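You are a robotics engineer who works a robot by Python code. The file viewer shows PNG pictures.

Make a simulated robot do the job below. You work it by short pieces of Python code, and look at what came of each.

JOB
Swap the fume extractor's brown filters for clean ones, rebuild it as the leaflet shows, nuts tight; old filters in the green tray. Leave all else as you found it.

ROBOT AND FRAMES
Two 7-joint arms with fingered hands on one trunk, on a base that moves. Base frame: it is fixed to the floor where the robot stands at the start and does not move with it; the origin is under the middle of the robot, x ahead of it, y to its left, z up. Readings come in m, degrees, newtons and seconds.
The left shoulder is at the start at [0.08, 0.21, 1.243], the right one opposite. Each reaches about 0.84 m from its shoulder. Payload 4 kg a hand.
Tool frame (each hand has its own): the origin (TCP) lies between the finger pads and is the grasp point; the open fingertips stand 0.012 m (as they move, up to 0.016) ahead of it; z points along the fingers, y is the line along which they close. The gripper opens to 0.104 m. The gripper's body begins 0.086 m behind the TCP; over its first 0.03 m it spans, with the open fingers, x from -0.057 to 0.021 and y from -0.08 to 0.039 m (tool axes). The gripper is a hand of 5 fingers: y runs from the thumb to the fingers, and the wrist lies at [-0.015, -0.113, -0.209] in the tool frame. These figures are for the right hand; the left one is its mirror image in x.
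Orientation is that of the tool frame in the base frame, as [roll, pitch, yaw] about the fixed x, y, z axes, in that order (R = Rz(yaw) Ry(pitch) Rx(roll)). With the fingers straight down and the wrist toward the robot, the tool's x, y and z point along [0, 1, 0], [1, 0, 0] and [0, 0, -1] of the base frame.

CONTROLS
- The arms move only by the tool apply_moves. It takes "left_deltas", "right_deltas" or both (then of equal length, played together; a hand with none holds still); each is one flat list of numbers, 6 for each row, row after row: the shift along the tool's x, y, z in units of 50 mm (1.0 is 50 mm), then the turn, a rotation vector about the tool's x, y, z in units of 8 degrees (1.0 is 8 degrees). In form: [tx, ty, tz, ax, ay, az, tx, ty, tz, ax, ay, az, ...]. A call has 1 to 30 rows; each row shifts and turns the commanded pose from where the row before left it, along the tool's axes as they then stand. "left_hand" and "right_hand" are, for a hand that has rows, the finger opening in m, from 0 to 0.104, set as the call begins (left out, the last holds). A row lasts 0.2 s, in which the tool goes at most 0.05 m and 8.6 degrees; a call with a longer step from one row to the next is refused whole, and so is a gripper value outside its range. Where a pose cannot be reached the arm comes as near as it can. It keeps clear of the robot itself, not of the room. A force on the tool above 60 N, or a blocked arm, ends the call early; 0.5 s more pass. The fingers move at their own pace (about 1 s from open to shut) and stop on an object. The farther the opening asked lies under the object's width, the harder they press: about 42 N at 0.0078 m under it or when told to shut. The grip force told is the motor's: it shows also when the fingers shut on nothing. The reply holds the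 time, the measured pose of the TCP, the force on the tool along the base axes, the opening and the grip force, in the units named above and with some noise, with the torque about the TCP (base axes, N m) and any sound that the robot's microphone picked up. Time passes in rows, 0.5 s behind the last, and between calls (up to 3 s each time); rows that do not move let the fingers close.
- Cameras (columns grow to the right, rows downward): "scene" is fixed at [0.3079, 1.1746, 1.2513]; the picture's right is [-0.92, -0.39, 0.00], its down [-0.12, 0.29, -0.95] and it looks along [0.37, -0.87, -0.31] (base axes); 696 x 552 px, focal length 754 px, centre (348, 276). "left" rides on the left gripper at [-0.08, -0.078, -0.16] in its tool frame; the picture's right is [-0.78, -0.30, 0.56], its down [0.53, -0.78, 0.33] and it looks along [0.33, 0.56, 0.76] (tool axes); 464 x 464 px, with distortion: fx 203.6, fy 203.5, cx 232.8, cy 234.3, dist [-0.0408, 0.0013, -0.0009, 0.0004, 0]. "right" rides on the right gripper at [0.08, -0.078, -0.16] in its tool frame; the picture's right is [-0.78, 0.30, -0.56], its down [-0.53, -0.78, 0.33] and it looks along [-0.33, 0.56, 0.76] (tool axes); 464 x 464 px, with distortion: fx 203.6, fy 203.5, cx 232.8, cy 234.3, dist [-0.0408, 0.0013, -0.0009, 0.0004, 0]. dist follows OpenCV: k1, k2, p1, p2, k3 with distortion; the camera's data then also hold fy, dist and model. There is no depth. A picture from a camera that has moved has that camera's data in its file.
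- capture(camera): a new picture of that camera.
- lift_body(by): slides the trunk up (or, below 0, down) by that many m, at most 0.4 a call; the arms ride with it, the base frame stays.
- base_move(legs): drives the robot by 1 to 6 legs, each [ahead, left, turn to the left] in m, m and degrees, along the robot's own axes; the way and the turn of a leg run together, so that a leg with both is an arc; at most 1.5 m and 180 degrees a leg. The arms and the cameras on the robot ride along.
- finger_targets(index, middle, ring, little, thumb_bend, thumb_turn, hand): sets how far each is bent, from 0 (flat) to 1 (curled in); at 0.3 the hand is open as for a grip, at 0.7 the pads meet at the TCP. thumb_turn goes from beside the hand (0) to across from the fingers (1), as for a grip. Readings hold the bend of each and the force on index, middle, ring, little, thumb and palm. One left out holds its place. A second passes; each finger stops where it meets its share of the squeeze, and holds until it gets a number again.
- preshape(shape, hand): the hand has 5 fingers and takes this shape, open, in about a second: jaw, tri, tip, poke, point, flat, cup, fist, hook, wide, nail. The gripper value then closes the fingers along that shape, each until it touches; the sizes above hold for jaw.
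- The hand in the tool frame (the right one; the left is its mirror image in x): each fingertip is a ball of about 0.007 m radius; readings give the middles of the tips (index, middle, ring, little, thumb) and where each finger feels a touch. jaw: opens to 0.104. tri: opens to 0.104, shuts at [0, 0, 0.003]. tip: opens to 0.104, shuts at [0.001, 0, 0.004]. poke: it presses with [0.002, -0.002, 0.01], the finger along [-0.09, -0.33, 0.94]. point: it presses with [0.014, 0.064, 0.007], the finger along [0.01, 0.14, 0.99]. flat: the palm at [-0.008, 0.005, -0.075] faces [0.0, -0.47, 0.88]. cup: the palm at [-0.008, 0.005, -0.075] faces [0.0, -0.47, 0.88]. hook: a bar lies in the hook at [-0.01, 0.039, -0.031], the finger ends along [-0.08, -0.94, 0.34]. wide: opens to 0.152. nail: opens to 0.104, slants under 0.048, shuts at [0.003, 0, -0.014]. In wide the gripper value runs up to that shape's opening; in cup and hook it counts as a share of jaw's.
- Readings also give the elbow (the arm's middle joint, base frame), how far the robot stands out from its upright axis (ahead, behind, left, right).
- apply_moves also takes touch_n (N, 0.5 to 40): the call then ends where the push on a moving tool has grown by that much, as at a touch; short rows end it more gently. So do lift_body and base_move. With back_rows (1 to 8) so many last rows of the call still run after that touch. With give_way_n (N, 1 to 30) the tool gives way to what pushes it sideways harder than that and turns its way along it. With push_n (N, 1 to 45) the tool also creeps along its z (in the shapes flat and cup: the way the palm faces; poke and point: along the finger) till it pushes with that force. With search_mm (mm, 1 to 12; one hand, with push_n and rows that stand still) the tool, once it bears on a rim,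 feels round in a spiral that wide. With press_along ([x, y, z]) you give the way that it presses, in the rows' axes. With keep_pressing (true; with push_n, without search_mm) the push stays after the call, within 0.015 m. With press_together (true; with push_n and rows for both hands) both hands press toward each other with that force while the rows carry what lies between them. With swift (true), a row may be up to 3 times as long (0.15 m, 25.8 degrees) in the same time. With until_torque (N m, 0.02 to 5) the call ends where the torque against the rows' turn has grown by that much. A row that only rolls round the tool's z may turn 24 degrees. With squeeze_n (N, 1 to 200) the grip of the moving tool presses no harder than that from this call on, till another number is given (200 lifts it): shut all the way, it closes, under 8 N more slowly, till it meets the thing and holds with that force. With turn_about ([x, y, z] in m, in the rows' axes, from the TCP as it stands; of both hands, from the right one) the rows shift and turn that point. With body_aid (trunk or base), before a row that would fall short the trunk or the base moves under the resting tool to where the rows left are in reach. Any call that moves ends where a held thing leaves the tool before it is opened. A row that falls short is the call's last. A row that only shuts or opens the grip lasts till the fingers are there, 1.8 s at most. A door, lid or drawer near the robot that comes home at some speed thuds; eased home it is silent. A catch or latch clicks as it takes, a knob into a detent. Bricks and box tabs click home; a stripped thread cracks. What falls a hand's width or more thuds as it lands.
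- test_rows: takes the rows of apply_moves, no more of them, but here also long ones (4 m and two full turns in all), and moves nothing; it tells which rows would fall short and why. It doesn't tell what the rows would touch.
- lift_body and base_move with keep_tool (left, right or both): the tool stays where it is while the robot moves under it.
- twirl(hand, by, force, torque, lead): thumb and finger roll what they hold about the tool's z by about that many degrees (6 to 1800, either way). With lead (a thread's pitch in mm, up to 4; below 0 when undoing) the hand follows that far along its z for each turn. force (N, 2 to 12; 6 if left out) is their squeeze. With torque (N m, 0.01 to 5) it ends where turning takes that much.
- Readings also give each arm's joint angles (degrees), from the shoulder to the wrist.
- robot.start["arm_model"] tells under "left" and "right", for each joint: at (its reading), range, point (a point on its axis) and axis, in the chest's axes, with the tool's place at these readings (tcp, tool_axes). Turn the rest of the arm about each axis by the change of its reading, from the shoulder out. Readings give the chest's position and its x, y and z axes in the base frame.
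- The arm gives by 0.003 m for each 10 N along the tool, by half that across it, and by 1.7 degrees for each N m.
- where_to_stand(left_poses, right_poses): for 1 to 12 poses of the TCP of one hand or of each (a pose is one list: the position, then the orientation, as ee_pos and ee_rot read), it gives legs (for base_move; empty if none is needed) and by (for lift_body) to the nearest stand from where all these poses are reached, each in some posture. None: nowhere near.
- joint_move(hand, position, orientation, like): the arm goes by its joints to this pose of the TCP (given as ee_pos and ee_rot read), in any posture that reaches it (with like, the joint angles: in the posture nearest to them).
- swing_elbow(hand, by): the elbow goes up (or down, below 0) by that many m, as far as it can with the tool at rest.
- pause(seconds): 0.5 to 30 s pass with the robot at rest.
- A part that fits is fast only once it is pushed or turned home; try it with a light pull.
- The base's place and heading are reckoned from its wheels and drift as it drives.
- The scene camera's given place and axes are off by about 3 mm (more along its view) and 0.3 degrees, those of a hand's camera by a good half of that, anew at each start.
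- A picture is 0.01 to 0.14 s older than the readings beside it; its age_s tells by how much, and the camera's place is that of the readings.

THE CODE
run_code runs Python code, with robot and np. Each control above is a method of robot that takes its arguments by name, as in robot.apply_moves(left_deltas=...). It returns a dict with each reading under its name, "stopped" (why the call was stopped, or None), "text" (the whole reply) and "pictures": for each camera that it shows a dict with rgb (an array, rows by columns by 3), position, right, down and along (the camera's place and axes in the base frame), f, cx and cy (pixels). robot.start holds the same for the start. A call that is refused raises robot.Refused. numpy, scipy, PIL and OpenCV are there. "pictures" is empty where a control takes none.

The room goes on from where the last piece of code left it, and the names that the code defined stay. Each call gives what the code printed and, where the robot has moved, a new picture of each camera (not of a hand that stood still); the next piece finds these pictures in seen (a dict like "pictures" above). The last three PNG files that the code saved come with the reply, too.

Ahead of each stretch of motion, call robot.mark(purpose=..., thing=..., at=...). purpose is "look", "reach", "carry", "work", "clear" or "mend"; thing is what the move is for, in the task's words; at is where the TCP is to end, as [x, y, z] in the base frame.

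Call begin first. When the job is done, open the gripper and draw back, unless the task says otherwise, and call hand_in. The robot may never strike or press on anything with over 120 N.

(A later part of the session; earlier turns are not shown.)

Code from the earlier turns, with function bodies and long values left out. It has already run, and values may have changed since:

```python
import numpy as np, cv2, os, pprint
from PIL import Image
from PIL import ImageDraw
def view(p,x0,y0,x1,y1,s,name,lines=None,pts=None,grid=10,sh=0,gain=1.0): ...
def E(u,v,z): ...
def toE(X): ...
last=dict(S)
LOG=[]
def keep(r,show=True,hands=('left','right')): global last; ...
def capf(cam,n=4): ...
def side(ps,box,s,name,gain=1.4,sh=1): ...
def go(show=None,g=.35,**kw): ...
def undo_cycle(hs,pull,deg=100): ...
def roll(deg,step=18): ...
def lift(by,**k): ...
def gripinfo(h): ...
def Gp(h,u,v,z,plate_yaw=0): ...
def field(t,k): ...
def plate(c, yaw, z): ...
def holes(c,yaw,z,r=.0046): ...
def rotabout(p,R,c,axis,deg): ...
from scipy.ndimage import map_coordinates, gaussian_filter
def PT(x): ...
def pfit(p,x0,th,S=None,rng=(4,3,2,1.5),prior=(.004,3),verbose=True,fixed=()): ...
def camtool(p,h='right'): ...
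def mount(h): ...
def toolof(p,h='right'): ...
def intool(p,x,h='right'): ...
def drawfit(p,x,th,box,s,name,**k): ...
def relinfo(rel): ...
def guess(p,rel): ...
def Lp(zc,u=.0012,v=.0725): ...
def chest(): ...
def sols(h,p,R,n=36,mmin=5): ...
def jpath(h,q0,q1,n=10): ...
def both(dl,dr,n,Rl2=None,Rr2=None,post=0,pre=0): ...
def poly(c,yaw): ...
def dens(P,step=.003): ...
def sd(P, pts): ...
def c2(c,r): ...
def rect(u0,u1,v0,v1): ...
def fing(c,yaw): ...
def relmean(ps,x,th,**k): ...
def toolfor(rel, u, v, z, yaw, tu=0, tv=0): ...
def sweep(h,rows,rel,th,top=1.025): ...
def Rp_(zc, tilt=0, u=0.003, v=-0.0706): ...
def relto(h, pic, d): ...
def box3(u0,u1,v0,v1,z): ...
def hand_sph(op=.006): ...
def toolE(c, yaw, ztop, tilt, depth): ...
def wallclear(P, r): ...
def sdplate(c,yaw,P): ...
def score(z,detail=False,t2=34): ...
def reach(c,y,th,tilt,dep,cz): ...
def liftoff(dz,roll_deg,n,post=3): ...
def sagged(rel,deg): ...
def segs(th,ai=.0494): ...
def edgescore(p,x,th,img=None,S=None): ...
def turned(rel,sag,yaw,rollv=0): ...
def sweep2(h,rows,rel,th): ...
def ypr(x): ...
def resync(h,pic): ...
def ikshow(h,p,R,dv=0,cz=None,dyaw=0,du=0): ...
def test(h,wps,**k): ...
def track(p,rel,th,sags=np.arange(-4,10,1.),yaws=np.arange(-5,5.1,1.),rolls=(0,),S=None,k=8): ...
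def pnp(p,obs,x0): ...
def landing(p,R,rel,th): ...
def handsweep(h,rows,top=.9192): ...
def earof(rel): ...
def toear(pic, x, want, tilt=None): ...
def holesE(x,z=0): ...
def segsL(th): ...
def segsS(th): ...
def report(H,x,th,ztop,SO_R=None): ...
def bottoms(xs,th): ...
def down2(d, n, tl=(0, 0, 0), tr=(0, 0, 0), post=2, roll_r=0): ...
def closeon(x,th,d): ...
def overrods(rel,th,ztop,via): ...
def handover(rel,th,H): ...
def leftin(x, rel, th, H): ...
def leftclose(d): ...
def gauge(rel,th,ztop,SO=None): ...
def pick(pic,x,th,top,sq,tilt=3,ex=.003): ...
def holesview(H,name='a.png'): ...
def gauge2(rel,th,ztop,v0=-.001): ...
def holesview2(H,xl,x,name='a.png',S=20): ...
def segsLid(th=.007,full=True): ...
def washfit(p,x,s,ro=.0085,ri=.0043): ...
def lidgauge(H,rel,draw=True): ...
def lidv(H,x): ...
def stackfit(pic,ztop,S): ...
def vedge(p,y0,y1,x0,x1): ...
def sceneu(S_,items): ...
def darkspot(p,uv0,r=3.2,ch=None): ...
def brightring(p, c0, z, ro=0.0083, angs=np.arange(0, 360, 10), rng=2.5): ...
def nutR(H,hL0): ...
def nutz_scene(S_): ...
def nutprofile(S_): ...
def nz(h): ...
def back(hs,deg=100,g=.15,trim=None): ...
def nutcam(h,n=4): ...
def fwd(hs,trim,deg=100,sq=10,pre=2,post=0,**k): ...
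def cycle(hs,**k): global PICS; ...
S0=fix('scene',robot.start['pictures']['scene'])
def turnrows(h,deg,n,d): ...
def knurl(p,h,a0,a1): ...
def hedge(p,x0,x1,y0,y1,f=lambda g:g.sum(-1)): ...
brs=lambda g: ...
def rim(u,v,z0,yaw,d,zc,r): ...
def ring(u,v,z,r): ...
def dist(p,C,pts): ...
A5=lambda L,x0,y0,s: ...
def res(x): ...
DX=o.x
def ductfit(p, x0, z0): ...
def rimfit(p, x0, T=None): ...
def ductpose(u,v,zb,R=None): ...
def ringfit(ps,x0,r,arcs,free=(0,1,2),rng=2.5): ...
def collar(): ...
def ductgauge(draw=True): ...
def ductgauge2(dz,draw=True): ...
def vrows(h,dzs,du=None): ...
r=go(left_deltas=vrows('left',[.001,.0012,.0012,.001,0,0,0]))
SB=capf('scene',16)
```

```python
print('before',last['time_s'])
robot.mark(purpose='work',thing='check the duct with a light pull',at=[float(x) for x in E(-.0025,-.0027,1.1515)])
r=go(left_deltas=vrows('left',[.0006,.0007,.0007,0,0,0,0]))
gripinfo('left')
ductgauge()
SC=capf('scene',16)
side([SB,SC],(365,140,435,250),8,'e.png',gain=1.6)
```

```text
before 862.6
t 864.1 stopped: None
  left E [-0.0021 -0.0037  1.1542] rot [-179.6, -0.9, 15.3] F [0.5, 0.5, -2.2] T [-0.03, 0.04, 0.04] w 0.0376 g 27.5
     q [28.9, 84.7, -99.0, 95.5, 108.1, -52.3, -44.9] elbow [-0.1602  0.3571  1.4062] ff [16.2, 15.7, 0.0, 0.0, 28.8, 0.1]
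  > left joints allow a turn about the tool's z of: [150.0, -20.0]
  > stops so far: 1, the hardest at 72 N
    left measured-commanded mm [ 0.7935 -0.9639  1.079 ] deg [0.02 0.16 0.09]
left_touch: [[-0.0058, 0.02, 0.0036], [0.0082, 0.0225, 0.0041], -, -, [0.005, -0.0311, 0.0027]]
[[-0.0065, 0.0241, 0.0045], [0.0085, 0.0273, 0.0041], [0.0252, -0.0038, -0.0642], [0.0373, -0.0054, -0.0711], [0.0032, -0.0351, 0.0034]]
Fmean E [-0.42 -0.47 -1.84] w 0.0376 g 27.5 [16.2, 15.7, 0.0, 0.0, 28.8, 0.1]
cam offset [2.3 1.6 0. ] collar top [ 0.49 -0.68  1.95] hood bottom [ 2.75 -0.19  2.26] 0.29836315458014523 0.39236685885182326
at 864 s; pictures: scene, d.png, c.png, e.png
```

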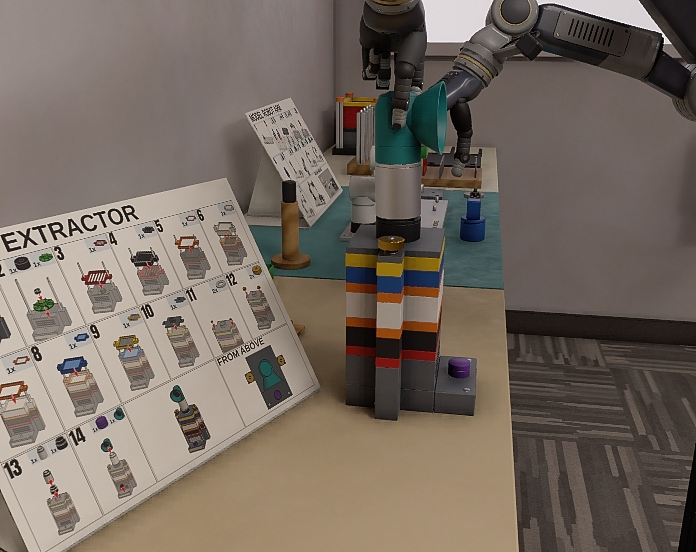

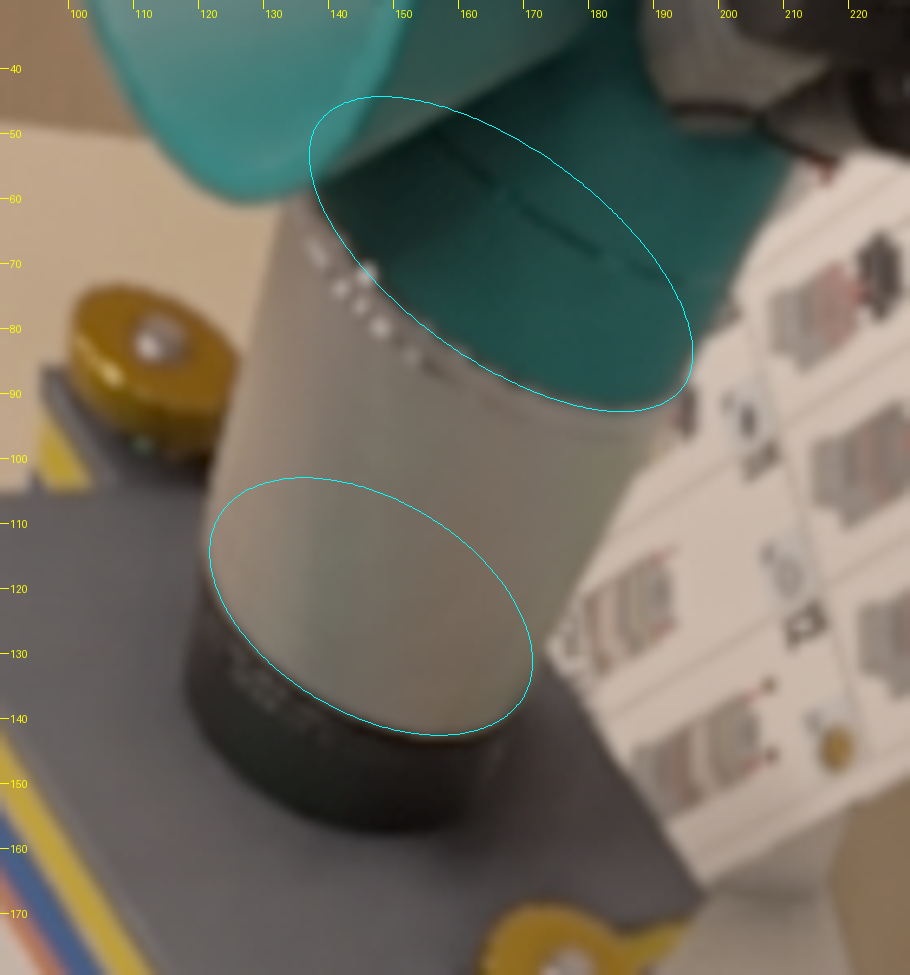

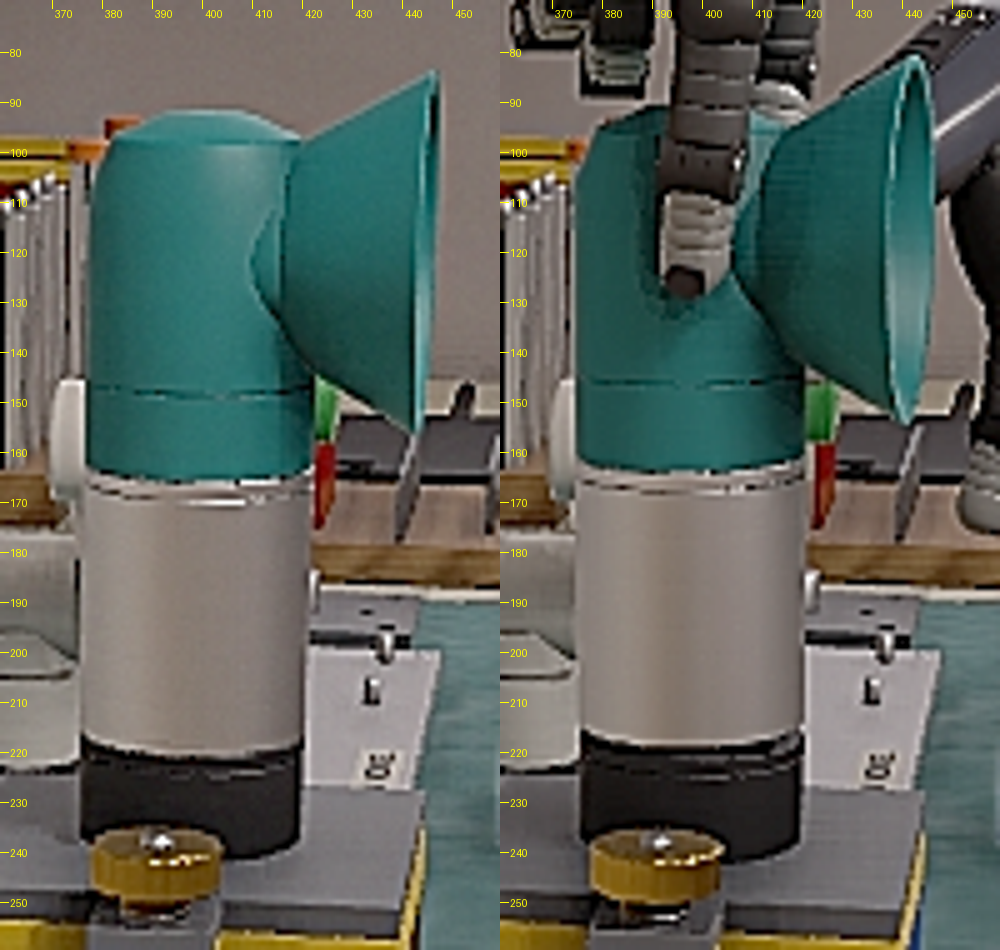

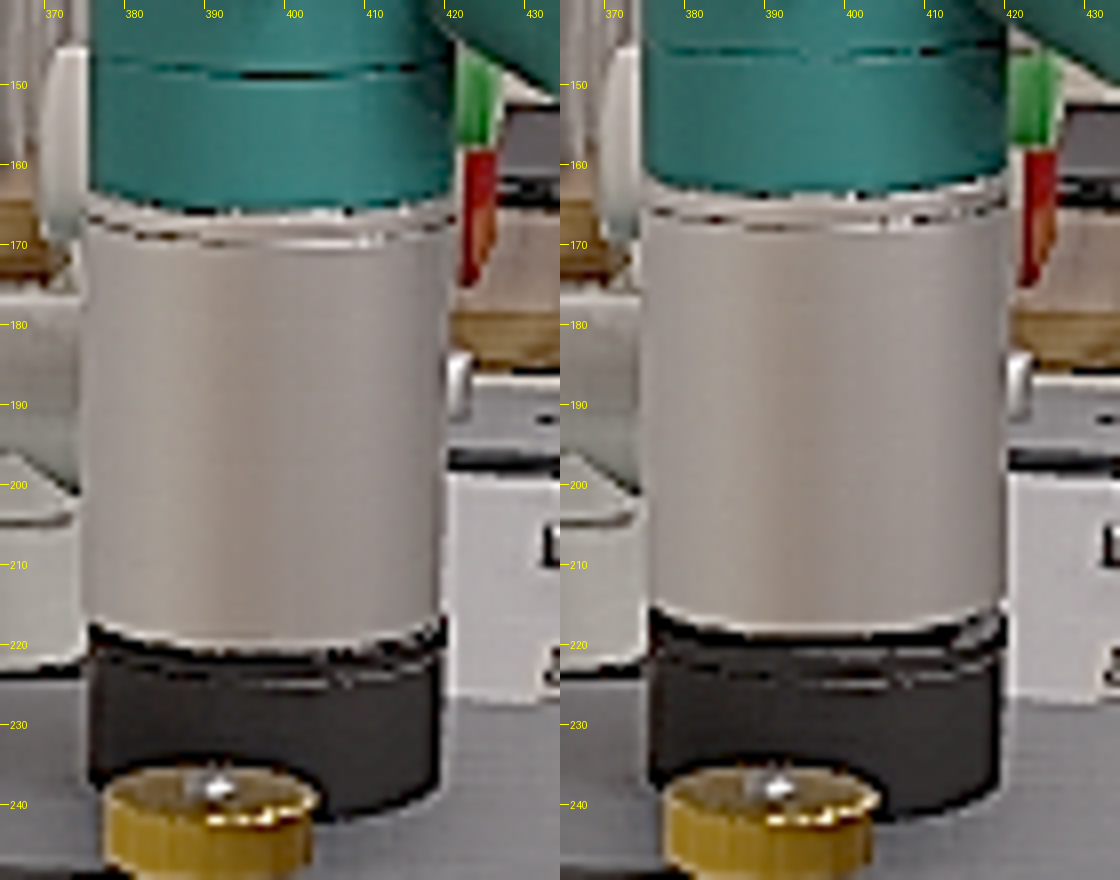

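```python
pics={k:v for k,v in globals().items() if isinstance(v,dict) and 'rgb' in v}
for k,v in pics.items(): print(k,v['rgb'].shape,toE(v['position']).round(3))
import os;print(os.listdir('.'))
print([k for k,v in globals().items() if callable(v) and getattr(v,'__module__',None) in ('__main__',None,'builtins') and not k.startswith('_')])
S=capf('scene',24)
view(S,20,400,160,545,7.5,'c.png',gain=1.0,sh=0)
```

```text
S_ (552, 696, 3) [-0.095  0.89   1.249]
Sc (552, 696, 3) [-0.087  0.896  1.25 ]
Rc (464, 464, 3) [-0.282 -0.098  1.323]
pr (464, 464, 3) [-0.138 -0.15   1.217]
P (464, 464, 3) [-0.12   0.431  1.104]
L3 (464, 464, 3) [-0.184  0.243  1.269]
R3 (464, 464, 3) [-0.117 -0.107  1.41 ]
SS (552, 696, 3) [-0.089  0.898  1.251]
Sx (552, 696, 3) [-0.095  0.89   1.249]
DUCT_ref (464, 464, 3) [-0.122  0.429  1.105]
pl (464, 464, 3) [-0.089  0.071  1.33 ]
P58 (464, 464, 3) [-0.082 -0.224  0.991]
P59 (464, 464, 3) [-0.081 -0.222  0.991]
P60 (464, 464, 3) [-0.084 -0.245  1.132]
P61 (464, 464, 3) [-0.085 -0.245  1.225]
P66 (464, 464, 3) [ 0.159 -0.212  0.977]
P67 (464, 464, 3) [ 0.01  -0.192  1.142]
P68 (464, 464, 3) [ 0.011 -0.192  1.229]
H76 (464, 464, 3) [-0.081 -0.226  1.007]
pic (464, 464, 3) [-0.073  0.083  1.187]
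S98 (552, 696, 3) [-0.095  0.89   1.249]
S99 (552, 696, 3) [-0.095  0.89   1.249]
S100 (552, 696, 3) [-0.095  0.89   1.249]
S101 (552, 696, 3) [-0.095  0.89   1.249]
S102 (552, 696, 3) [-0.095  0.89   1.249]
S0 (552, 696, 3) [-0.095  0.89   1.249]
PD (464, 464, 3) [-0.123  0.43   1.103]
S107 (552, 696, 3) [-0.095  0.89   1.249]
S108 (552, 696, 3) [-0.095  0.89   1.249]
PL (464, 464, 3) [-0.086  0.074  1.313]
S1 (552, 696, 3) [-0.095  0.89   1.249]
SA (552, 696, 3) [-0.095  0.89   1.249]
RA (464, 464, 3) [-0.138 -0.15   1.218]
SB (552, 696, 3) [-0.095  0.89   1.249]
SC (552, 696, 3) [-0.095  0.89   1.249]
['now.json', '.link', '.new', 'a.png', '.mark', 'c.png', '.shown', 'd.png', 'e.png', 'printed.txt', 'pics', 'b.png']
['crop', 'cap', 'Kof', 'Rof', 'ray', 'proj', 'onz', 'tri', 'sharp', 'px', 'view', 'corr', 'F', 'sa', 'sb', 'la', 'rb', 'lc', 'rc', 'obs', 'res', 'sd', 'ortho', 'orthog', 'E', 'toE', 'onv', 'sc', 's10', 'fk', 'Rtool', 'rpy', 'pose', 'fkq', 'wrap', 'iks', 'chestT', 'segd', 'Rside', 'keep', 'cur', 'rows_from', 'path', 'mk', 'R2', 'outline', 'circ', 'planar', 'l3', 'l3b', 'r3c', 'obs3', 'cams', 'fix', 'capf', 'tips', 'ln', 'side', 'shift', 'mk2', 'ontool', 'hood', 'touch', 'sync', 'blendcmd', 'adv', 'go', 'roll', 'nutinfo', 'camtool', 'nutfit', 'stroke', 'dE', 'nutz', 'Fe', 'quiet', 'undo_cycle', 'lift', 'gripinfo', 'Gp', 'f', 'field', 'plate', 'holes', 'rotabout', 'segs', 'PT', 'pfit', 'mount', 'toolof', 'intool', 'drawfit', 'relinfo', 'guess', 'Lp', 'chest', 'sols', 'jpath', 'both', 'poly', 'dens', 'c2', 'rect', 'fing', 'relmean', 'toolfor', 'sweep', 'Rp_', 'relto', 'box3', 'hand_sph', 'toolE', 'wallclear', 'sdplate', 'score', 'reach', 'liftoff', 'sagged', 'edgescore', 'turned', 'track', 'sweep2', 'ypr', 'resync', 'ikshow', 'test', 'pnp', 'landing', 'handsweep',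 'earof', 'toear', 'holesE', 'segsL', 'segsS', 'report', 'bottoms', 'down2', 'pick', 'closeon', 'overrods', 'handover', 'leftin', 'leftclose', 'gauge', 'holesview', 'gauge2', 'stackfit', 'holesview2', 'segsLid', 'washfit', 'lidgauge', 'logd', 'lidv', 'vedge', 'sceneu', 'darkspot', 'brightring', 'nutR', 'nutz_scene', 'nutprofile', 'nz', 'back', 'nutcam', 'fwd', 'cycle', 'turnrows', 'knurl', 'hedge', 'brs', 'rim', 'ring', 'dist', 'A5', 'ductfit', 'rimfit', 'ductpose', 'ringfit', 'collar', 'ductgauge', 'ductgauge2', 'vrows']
at 864 s; pictures: c.png
```

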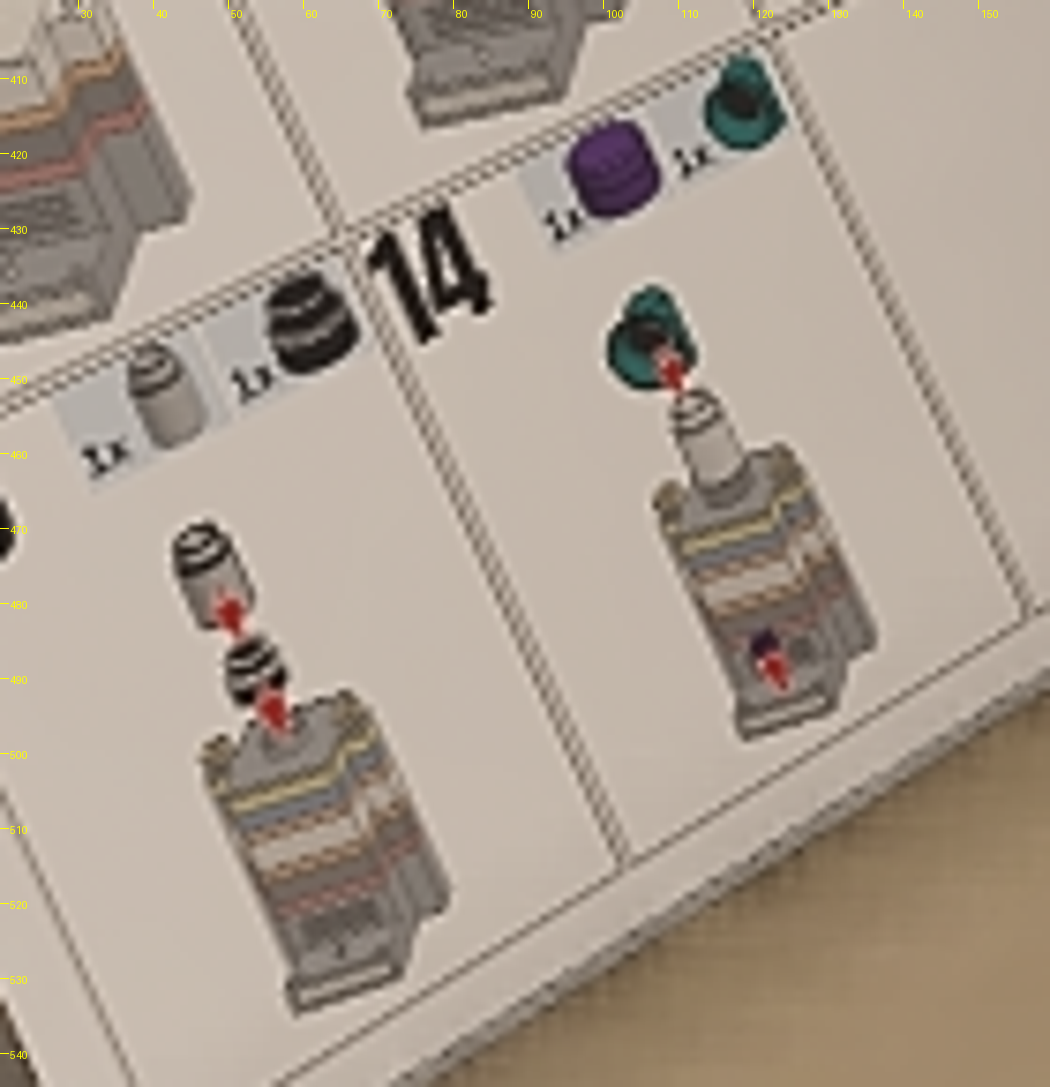

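```python
def logrow(i):
    t=LOG[i] or ''
    d={l.split(':')[0]:l.split(':',1)[1] for l in t.split('\n') if ':' in l}
    out=[i,d.get('time_s')]
    for h in ('left','right'):
        try: out+=[h[0].upper(),toE(eval(d[h+'_ee_pos'])).round(4).tolist(),d[h+'_ee_rot'],'F',d[h+'_contact_force'],'w',d[h+'_gripper_width'],d[h+'_grasp_force']]
        except: pass
    print(*out,[l for l in t.split('\n') if l.startswith(('heard','stopped in','fingers'))])
for i in range(0,22): logrow(i)
print(os.listdir('pics')[:20],len(os.listdir('pics')))
```

```text
0  2.9 L [-0.1982, 0.1201, 1.3361]  [-179.8, 0.2, 90.1] F  [0.8, 0.5, 0.4] w  0.1037  0.0 R [-0.2233, -0.1937, 1.352]  [-179.9, 0.1, 90.0] F  [0.3, 0.0, -0.6] w  0.1037  0.0 []
1  8.0 L [-0.1987, 0.1193, 1.3364]  [-179.8, 0.1, 90.0] F  [-0.4, -0.6, 0.2] w  0.1037  0.0 R [-0.3467, -0.4052, 1.2496]  [-179.9, 0.0, 100.9] F  [-0.1, 0.1, -0.7] w  0.1036  0.1 []
2  15.6 L [-0.2079, 0.0076, 1.1106]  [-180.0, -0.2, 51.2] F  [0.7, -0.1, -0.5] w  0.1037  0.1 R [-0.3469, -0.4057, 1.2496]  [-179.9, -0.1, 100.8] F  [-0.6, -0.7, 0.0] w  0.1036  0.1 []
3  19.1 L [-0.0794, 0.2849, 1.1102]  [179.9, -0.1, 78.3] F  [-0.6, 0.4, -0.2] w  0.1037  0.0 R [-0.0129, -0.1467, 1.2498]  [-179.7, 0.1, 128.2] F  [-0.4, 0.9, 1.0] w  0.1036  0.1 []
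4  20.0 L [-0.0805, 0.2842, 1.1104]  [179.8, -0.2, 78.3] F  [0.0, -0.1, -0.6] w  0.1037  0.1 R [-0.0141, -0.1465, 1.251]  [-179.8, 0.1, 128.2] F  [-0.5, -0.5, -0.2] w  0.0978  0.1 []
5  24.7 L [-0.0802, 0.2844, 1.1103]  [179.8, -0.2, 78.2] F  [-0.2, 0.2, -0.9] w  0.1037  0.1 R [-0.0008, -0.0776, 1.0516]  [-179.7, 0.2, 128.2] F  [0.6, 0.9, 0.6] w  0.0451  0.0 []
6  26.5 L [-0.0802, 0.2844, 1.1102]  [179.8, -0.2, 78.3] F  [-0.5, 0.4, -0.3] w  0.1037  0.0 R [0.0019, -0.068, 1.0209]  [179.6, -0.4, 127.7] F  [0.3, -0.4, -0.7] w  0.0451  0.1 []
7  32.4 L [-0.0802, 0.2844, 1.1102]  [179.8, -0.1, 78.3] F  [0.1, -0.5, 0.3] w  0.1037  0.0 R [0.0021, -0.0686, 1.0206]  [179.6, -0.4, 127.7] F  [0.2, -0.5, -0.5] w  0.0343  0.0 ['fingers rolled: -10.0']
8  75.5 L [-0.08, 0.2846, 1.11]  [179.8, -0.1, 78.3] F  [0.3, -0.4, -0.3] w  0.1037  0.1 R [0.0031, -0.0666, 1.0226]  [-179.4, 0.1, 117.9] F  [1.8, 0.9, -0.1] w  0.0244  8.3 ['heard: pop', 'fingers rolled: -230.0']
9  76.6 L [-0.081, 0.284, 1.1104]  [179.8, -0.2, 78.2] F  [-0.3, -0.6, 0.1] w  0.1037  0.1 R [-0.0013, -0.0674, 1.0227]  [-179.1, 0.1, 117.9] F  [-4.8, -5.5, 0.6] w  0.0234  42.2 ["stopped in row 3 (right hand): the force on the tool changed by as much as was asked; the commanded pose now lies on the row's line, as far along as the tool got"]
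10  78.4 L [-0.0802, 0.285, 1.1106]  [179.8, -0.1, 78.3] F  [-0.8, 0.4, -0.3] w  0.1037  0.0 R [-0.0004, -0.0667, 1.0399]  [179.1, -0.3, 117.9] F  [-0.7, -0.2, 0.0] w  0.0019  0.0 ['stopped in row 7 (right hand): the held thing left the tool; the commanded pose is now the measured one']
11  80.4 L [-0.0804, 0.2848, 1.1108]  [179.8, -0.1, 78.3] F  [0.2, -0.2, -1.2] w  0.1037  0.1 R [0.0006, -0.0683, 1.0213]  [179.8, -0.1, 127.9] F  [-0.3, -0.1, -0.1] w  0.0416  0.1 []
12  81.3 L [-0.0805, 0.2849, 1.1108]  [179.8, -0.2, 78.3] F  [-1.2, -1.2, 0.0] w  0.1021  0.1 R [0.0006, -0.068, 1.0217]  [179.8, -0.1, 127.9] F  [-1.0, 0.1, -0.8] w  0.0416  0.1 []
13  85.4 L [0.0029, 0.0012, 1.1656]  [-179.8, 0.1, 14.9] F  [-0.3, 1.0, 0.6] w  0.0801  0.1 R [-0.0148, -0.1651, 1.0575]  [179.9, -0.2, 123.0] F  [-0.8, -0.4, -0.4] w  0.0416  0.1 []
14  86.5 L [0.0018, 0.0007, 1.1536]  [179.7, 0.0, 14.9] F  [-0.2, 0.6, -0.3] w  0.0801  0.1 R [-0.0149, -0.1648, 1.0574]  [179.9, -0.2, 123.0] F  [-0.1, 0.3, -1.5] w  0.0416  0.0 []
15  88.2 L [0.0019, 0.0004, 1.1538]  [179.7, 0.0, 14.9] F  [-0.3, -0.5, -0.1] w  0.0496  10.3 R [-0.0149, -0.165, 1.0574]  [179.9, -0.2, 123.0] F  [-0.2, 1.5, -0.1] w  0.0416  0.0 []
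16  90.8 L [0.0006, 0.0011, 1.1853]  [179.8, 0.0, 14.9] F  [-0.6, 0.8, -1.9] w  0.0453  13.9 R [-0.0147, -0.1649, 1.0573]  [179.9, -0.2, 123.0] F  [0.1, 0.8, -1.1] w  0.0416  0.0 []
17  96.3 L [-0.0186, 0.3792, 0.956]  [180.0, 0.3, 30.6] F  [-0.3, 0.4, -1.0] w  0.0452  13.9 R [0.0012, -0.0679, 1.025]  [-179.5, 0.5, 117.7] F  [1.2, -0.9, 0.5] w  0.0416  0.1 []
18  98.4 L [-0.0184, 0.3797, 0.9443]  [179.9, -0.1, 31.1] F  [0.0, -0.7, 0.0] w  0.0451  13.8 R [0.0013, -0.068, 1.0248]  [-179.5, 0.5, 117.7] F  [-0.2, -0.2, 0.5] w  0.0416  0.2 ["stopped in row 7 (left hand): the force on the tool changed by as much as was asked; the commanded pose now lies on the row's line, as far along as the tool got"]
19  103.0 L [0.0008, 0.0813, 1.0681]  [179.9, 0.1, 88.1] F  [-0.5, -0.6, 0.1] w  0.0843  0.0 R [0.0017, -0.0668, 1.0216]  [179.8, 0.1, 117.6] F  [-0.1, 0.5, 0.0] w  0.0416  0.1 []
20  103.9 L [0.0007, 0.0811, 1.0683]  [179.9, 0.0, 88.1] F  [0.7, -0.2, -0.7] w  0.1024  0.0 R [0.0019, -0.0668, 1.0211]  [179.8, 0.0, 117.6] F  [-0.3, 0.2, -1.0] w  0.0416  0.0 []
21  105.6 L [0.0011, 0.0817, 1.0585]  [-179.8, -0.4, 61.1] F  [0.8, -0.1, 0.5] w  0.0445  0.1 R [0.0017, -0.0667, 1.0212]  [179.8, 0.0, 117.6] F  [0.1, -1.3, 0.6] w  0.0416  0.0 []
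['1297_scene.json', '738_right.png', '294_right.json', '2458_right.png', '1630_right.json', '147_right.json', '813_left.json', '1919_left.json', '753_left.json', '645_scene.json', '1838_right.png', '784_left.json', '1113_right.json', '1541_left.json', '220_scene.json', '1013_right.json', '2749_right.png', '2388_left.json', '2056_left.png', '001_scene.png'] 6656
at 864 s; pictures: none, as the robot has not moved
```

```python
for i in list(range(15,19))+list(range(254,len(LOG))):
    t=LOG[i] or ''
    d={l.split(':')[0]:l.split(':',1)[1] for l in t.split('\n') if ':' in l}
    ft=np.array(eval(d['left_fingertips']))*1e3
    print(i,d['time_s'],'idx',ft[0].round(1),'mid',ft[1].round(1),'th',ft[4].round(1),d['left_finger forces'],'Fm',d.get('left_mean force'),d.get('heard',''))
PLn=capf('left',10)
print(DX)
try:
    x,n,e=rimfit(PLn,[.003,.0005,-3,1.006+.002]);print(x,n,e)
except Exception as ex: print(ex)
side([S0,SB,SC],(370,70,455,170),4.2,'c.png',gain=1.3)
```

```text
15  88.2 idx [-9.2 28.5  5. ] mid [ 8.6 29.8  3.6] th [ -0.2 -37.9   2.7]  [0.9, 0.0, 0.0, 0.0, 0.9, 0.0] Fm  [0.15, 0.06, -0.05] 
16  90.8 idx [-9.5 27.3  3.8] mid [ 9.1 28.   4.2] th [ -0.2 -34.8   3.1]  [6.9, 6.6, 0.0, 0.0, 13.4, 0.0] Fm  [0.05, 0.32, -1.9] 
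17  96.3 idx [-9.5 27.3  3.8] mid [ 9.1 28.   4.2] th [ -0.4 -35.4   3.3]  [7.0, 6.3, 0.0, 0.0, 13.1, 0.0] Fm None 
18  98.4 idx [-9.5 27.3  3.8] mid [ 9.1 28.   4.2] th [  0.  -35.4   2.1]  [7.1, 7.1, 0.0, 0.1, 13.9, 0.0] Fm None 
254  831.4 idx [-8.1 24.7  5.6] mid [ 8.8 28.4  3.4] th [  0.8 -38.4   3.6]  [2.1, 0.1, 0.0, 0.0, 1.4, 0.0] Fm  [-0.09, 0.1, -0.16] 
255  832.0 idx [-9.5 25.   4.1] mid [ 9.2 27.6  3. ] th [  0.  -35.5   3. ]  [10.4, 10.4, 0.1, 0.0, 21.1, 0.0] Fm  [-0.16, 0.06, 0.36] 
256  836.2 idx [-9.5 24.3  4. ] mid [ 9.2 27.6  3. ] th [  0.  -35.5   3. ]  [10.1, 11.8, 0.0, 0.0, 21.6, 0.0] Fm None 
257  838.4 idx [-9.5 24.3  4. ] mid [ 9.2 27.6  3. ] th [  0.  -35.5   3. ]  [10.3, 12.1, 0.0, 0.1, 21.7, 0.0] Fm None 
258  840.0 idx [-8.3 25.2  3.6] mid [ 9.2 27.6  3. ] th [  0.  -35.5   3. ]  [15.7, 14.0, 0.0, 0.0, 28.5, 0.0] Fm  [-1.87, 0.15, 9.81] 
259  840.5 idx [-8.3 25.2  3.6] mid [ 9.2 27.6  3. ] th [  0.  -35.5   3. ]  [15.8, 14.0, 0.0, 0.0, 28.3, 0.0] Fm  [-2.2, 0.21, 12.31] 
260  841.6 idx [-8.3 25.2  3.6] mid [ 9.2 27.6  3. ] th [  0.  -35.5   3. ]  [15.7, 14.9, 0.1, 0.0, 27.5, 0.0] Fm  [-0.73, -0.98, 4.07] 
261  843.3 idx [-8.3 25.2  3.6] mid [ 9.6 27.4  4.6] th [  0.8 -35.6   2.4]  [15.2, 14.4, 0.1, 0.0, 26.7, 0.0] Fm  [0.06, -0.19, -1.76] 
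262  845.9 idx [-8.7 24.5  4. ] mid [ 7.4 25.8  2.6] th [  1.  -35.4   1.7]  [22.8, 23.3, 0.0, 0.0, 43.7, 0.1] Fm  [-1.27, 1.76, 25.65]  pop
263  847.2 idx [-8.7 24.5  4. ] mid [ 7.4 25.8  2.6] th [  1.  -35.4   1.7]  [21.9, 22.8, 0.0, 0.0, 41.6, 0.0] Fm  [-1.51, 0.67, 9.32] 
264  848.9 idx [-8.7 24.5  4. ] mid [ 6.9 26.1  3.2] th [  1.  -35.4   1.7]  [22.2, 22.5, 0.0, 0.0, 39.4, 0.0] Fm  [0.46, -1.01, -1.34]  snap
265  850.3 idx [-10.4  24.    3.8] mid [ 8.8 27.1  4. ] th [  0.5 -35.1   3.3]  [11.8, 14.6, 0.0, 0.1, 27.3, 0.1] Fm  [0.25, 0.06, -1.12] 
266  851.7 idx [-8.  23.6  3.3] mid [ 8.8 27.1  4. ] th [  1.2 -34.6   3.5]  [15.1, 15.7, 0.1, 0.0, 28.4, 0.0] Fm None  pop
267  853.7 idx [-8.  23.6  3.3] mid [ 8.8 27.1  4. ] th [  1.2 -34.6   3.5]  [15.0, 15.8, 0.1, 0.0, 28.5, 0.0] Fm  [-0.14, 0.16, -1.66] 
268  856.3 idx [-8.  23.6  3.3] mid [ 8.8 27.1  4. ] th [  1.2 -34.6   3.5]  [15.3, 15.8, 0.1, 0.0, 28.3, 0.1] Fm None  snap
269  858.2 idx [-8.  23.6  3.3] mid [ 9.7 27.3  2.8] th [  1.2 -34.6   3.5]  [14.9, 15.8, 0.0, 0.0, 29.5, 0.0] Fm  [-1.93, 0.79, 7.78]  pop
270  861.2 idx [-8.  23.6  3.3] mid [ 9.7 27.3  2.8] th [  1.2 -34.6   3.5]  [14.6, 16.0, 0.0, 0.0, 29.5, 0.0] Fm  [-1.54, 0.75, 8.32] 
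271  862.6 idx [-8.  23.6  3.3] mid [ 9.3 27.3  4. ] th [  1.2 -34.6   3.5]  [14.6, 15.9, 0.0, 0.0, 28.1, 0.0] Fm  [-0.46, 0.14, -0.61]  snap
272  864.1 idx [-6.5 24.1  4.5] mid [ 8.5 27.3  4.1] th [  3.2 -35.1   3.4]  [16.2, 15.7, 0.0, 0.0, 28.8, 0.1] Fm  [-0.3, -0.55, -1.84] 
[-0.0228  0.3826 16.2141  0.0516  0.1409  0.0414  0.1666  0.0218  0.0006 -0.0004]
[ 0.0026  0.0009 -2.1599  1.008 ] 57 0.38646473701747586
at 864 s; pictures: c.png
```

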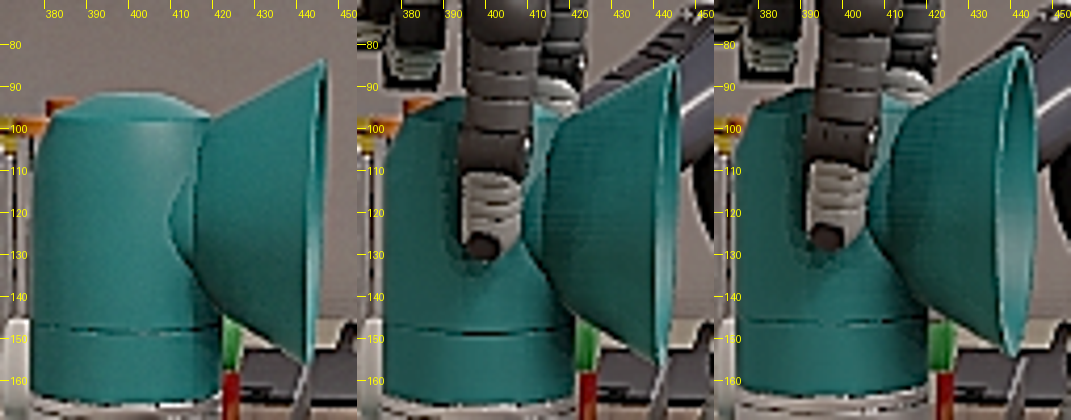

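```python
import json,glob,re
fs=sorted(glob.glob('pics/*_scene.json'),key=lambda s:int(re.findall(r'\d+',s)[0]))
print(len(fs));print(open(fs[-1]).read()[:600])
ids=[int(re.findall(r'\d+',s)[0]) for s in fs]
tail=[i for i in ids if i>ids[-1]-900]
prev=None;groups=[]
for i in tail:
    im=np.array(Image.open(f'pics/{i:03d}_scene.png').convert('RGB')).astype(np.float32)
    c=gaussian_filter(im[60:250,365:455].mean(2),.7);c=(c-c.mean())/c.std()
    d=9 if prev is None else np.sqrt(((c-prev)**2).mean())
    if d>.06: groups.append([])
    groups[-1].append(i);prev=c
for g in groups: print(g[0],g[-1],len(g))
```

```text
1195
{"position": [0.3079, 1.1746, 1.2513], "right": [-0.9206, -0.3905, 0.0], "down": [-0.1221, 0.288, -0.9498], "along": [0.3709, -0.8744, -0.3128], "f": 754.1, "cx": 348.0, "cy": 276.0, "age_s": 0.08}
2419 2429 11
2445 2445 1
2447 2471 9
2490 2498 9
2503 2577 26
2605 2633 26
2659 2671 13
2681 2681 1
2693 2693 1
2706 2706 1
2728 2738 11
2750 2760 11
2762 2772 11
2775 2785 11
2787 2849 47
2863 2887 13
2889 2913 13
2915 2939 13
2953 3007 37
3021 3085 41
3087 3087 1
3089 3113 13
3115 3139 13
3141 3181 29
3195 3235 29
3237 3301 53
at 864 s; pictures: none, as the robot has not moved
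```

```python
def avg(g): return np.mean([np.array(Image.open(f'pics/{i:03d}_scene.png').convert('RGB')).astype(np.float32) for i in g],0)
sel=[g for g in groups if g[0]>=2706]
ims=[(g[0],avg(g)) for g in sel]
def sheet(ims,box,s,name,cols,gain=1.8):
    w,h=(box[2]-box[0])*s,(box[3]-box[1])*s;rows=-(-len(ims)//cols);out=Image.new('RGB',(w*cols,h*rows))
    for k,(n,a) in enumerate(ims):
        a=(255*(a/255.)**(1/gain)).astype(np.uint8);im=Image.fromarray(a).crop(box).resize((w,h),Image.BICUBIC);ImageDraw.Draw(im).text((3,3),str(n),fill=(255,0,0));out.paste(im,((k%cols)*w,(k//cols)*h))
    out.save(name)
sheet(ims,(370,195,430,250),4,'c.png',5)
sheet(ims,(370,65,455,175),3,'d.png',6,gain=1.3)
```

```text
at 864 s; pictures: c.png, d.png
```

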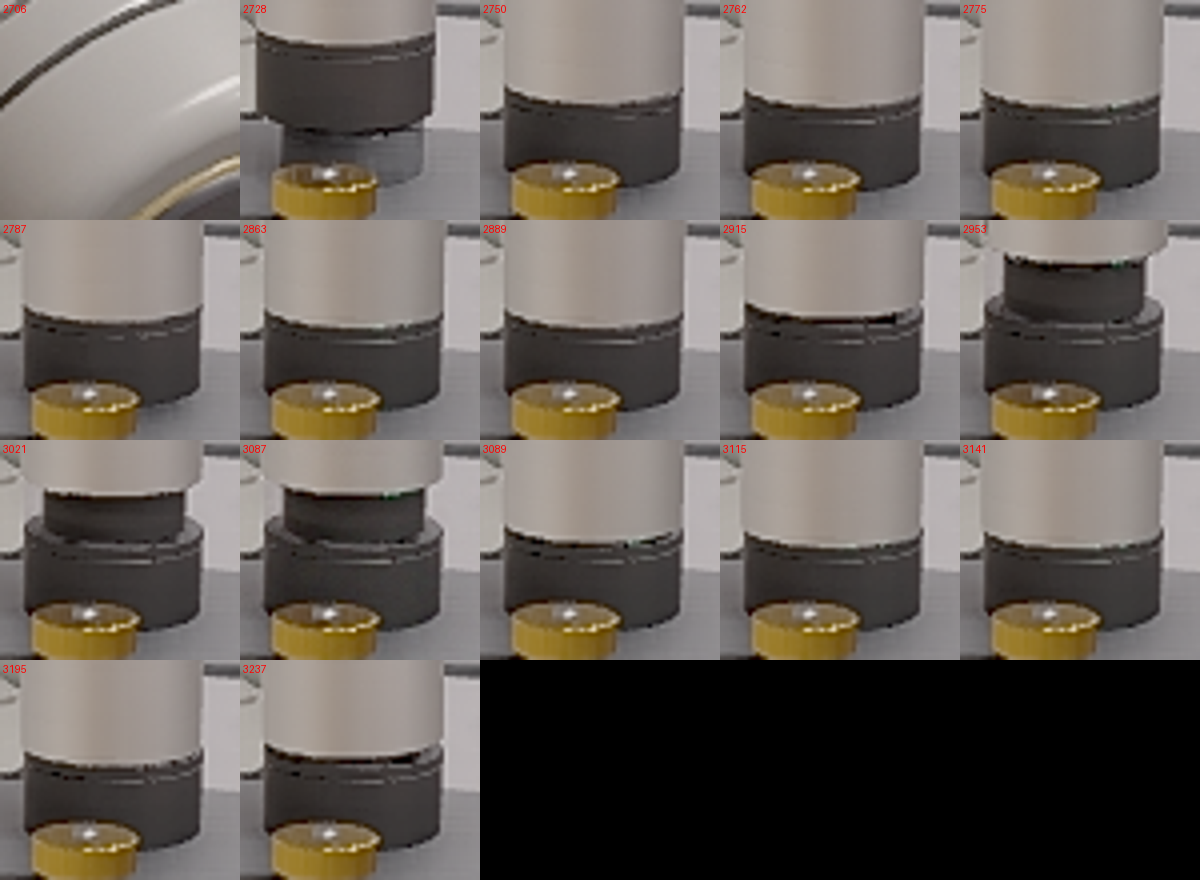

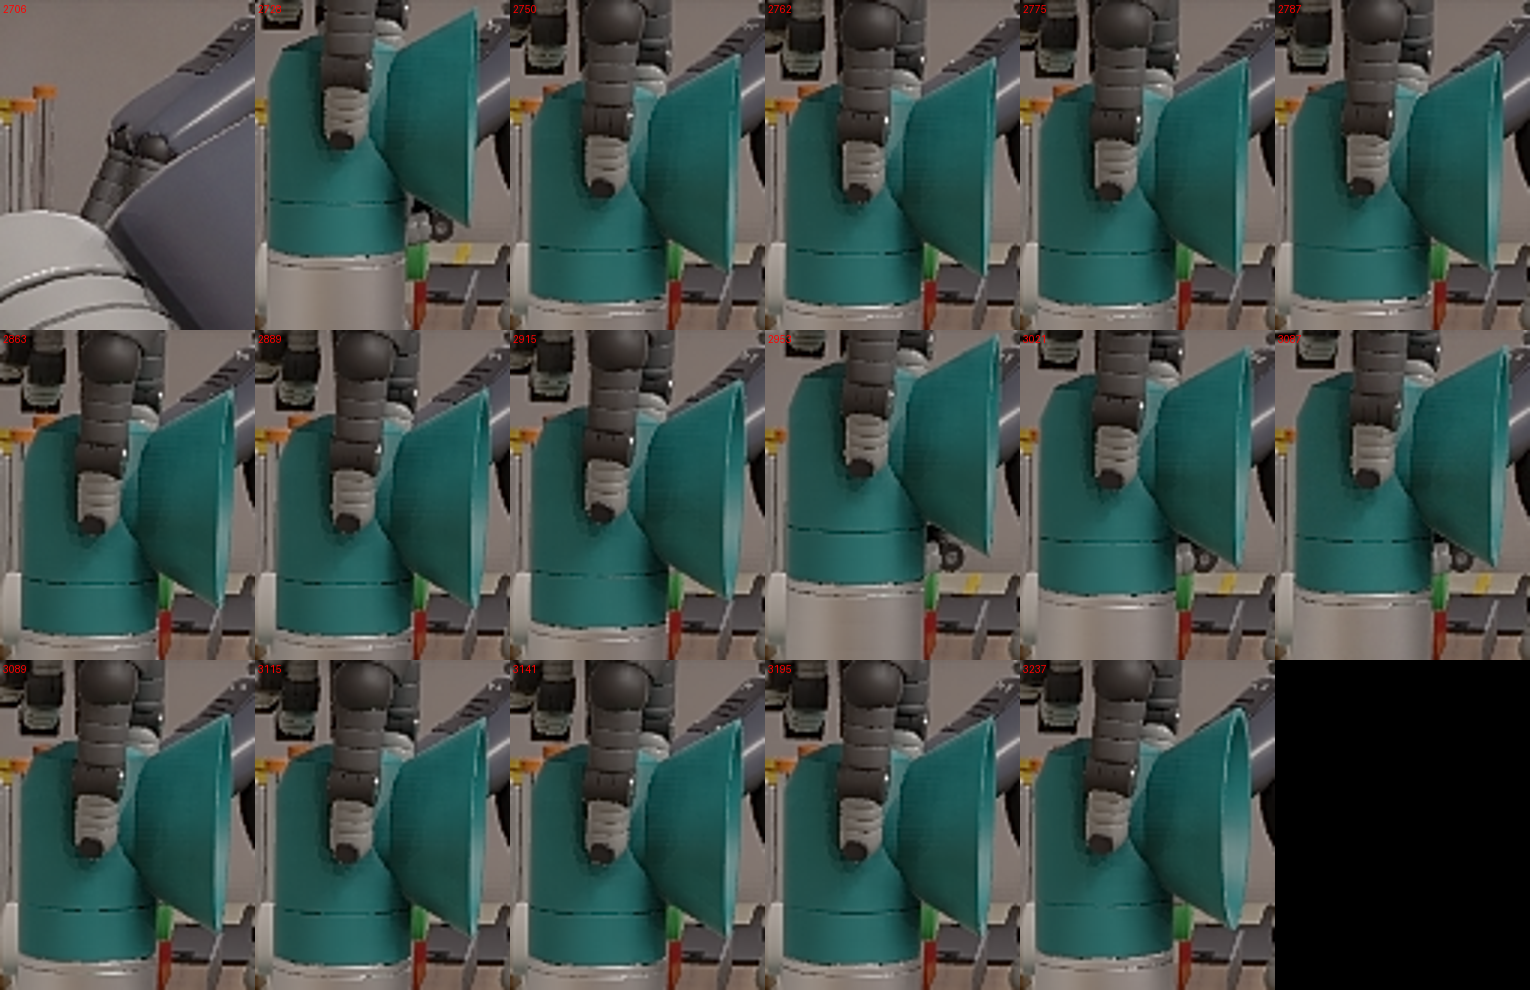

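```python
names=dict(zip([2750,2762,2775,2787,2863,2889,2915,2953,3021,3089,3115,3141,3195,3237],['257 touch','258 13N','260 4N','261 pull','262 28N pop','263 9N','264 pull snap','265 up','266 pop','268 snap','269 8N pop','270','271 snap','272 pull']))
def lin(a): return (a/255.)**2.2
def edge_y(a,xs,y0,y1,ch=None):
    g=lin(a).mean(2) if ch is None else ch(a)
    p=g[y0:y1,xs[0]:xs[1]].mean(1);lo,hi=p[:2].mean(),p[-2:].mean()
    return y0-.5+np.sum((p-hi)/(lo-hi))
def edge_x(a,ys,x0_,x1_):
    p=lin(a).mean(2)[ys[0]:ys[1],x0_:x1_].mean(0);lo,hi=p[:2].mean(),p[-2:].mean()
    return x0_-.5+np.sum((p-hi)/(lo-hi))
allf=[('start',S0['rgb'].astype(np.float32))]+[(names[n],a) for n,a in ims if n in names]
for n,a in allf:
    print(f'{n:15s}','collar bottom %.2f %.2f'%(edge_y(a,(405,409),236,246),edge_y(a,(410,414),235,245)),'collar R %.2f L %.2f'%(edge_x(a,(229,235),414,424),edge_x(a,(229,234),370,380)),
      'tube bottom %.2f'%edge_y(a,(392,402),212,224) if '265' not in n and '266' not in n else '','hood bottom %.2f'%edge_y(a,(392,402),158,172,lambda a:(a[...,1]-a[...,0])/(a.sum(2)+10)) if '265' not in n and '266' not in n else '', 'lid edge %.2f'%edge_y(a,(412,430),252,263,lambda a:(a[...,0]-a[...,2])/255))
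```

```text
start           collar bottom 241.99 241.13 collar R 419.67 L 375.70 tube bottom 220.66 hood bottom 165.56 lid edge 256.65
257 touch       collar bottom 242.44 241.44 collar R 419.65 L 375.76 tube bottom 220.36 hood bottom 165.36 lid edge 256.89
258 13N         collar bottom 242.59 241.81 collar R 419.46 L 375.53 tube bottom 221.22 hood bottom 166.15 lid edge 256.89
260 4N          collar bottom 242.76 241.56 collar R 419.31 L 375.45 tube bottom 221.28 hood bottom 166.11 lid edge 256.89
261 pull        collar bottom 242.62 241.47 collar R 419.41 L 375.69 tube bottom 219.84 hood bottom 164.43 lid edge 256.89
262 28N pop     collar bottom 242.67 241.70 collar R 419.64 L 375.72 tube bottom 221.48 hood bottom 166.34 lid edge 256.88
263 9N          collar bottom 242.72 241.60 collar R 419.59 L 375.71 tube bottom 221.41 hood bottom 166.37 lid edge 256.89
264 pull snap   collar bottom 242.63 241.47 collar R 419.68 L 375.73 tube bottom 219.00 hood bottom 163.63 lid edge 256.89
265 up          collar bottom 242.59 241.31 collar R 419.68 L 375.81   lid edge 256.89
266 pop         collar bottom 242.58 241.60 collar R 419.58 L 375.69   lid edge 256.89
268 snap        collar bottom 242.70 241.44 collar R 419.68 L 375.84 tube bottom 220.00 hood bottom 164.73 lid edge 256.89
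269 8N pop      collar bottom 242.69 241.35 collar R 419.64 L 375.74 tube bottom 221.42 hood bottom 166.18 lid edge 256.89
270             collar bottom 242.67 241.62 collar R 419.61 L 375.74 tube bottom 221.62 hood bottom 166.29 lid edge 256.88
271 snap        collar bottom 242.64 241.50 collar R 419.69 L 375.78 tube bottom 220.76 hood bottom 165.55 lid edge 256.88
272 pull        collar bottom 242.62 241.47 collar R 419.68 L 375.71 tube bottom 218.98 hood bottom 163.55 lid edge 256.89
at 864 s; pictures: none, as the robot has not moved
```

```python
D=dict(ims)
sheet([('start',S0['rgb'].astype(np.float32)),('257',D[2750]),('258',D[2762]),('261',D[2787]),('262',D[2863]),('264',D[2915]),('268',D[3089]),('269',D[3115]),('271',D[3195])],(372,212,424,248),10,'c.png',3,gain=2.4)
```

```text
at 864 s; pictures: c.png
```

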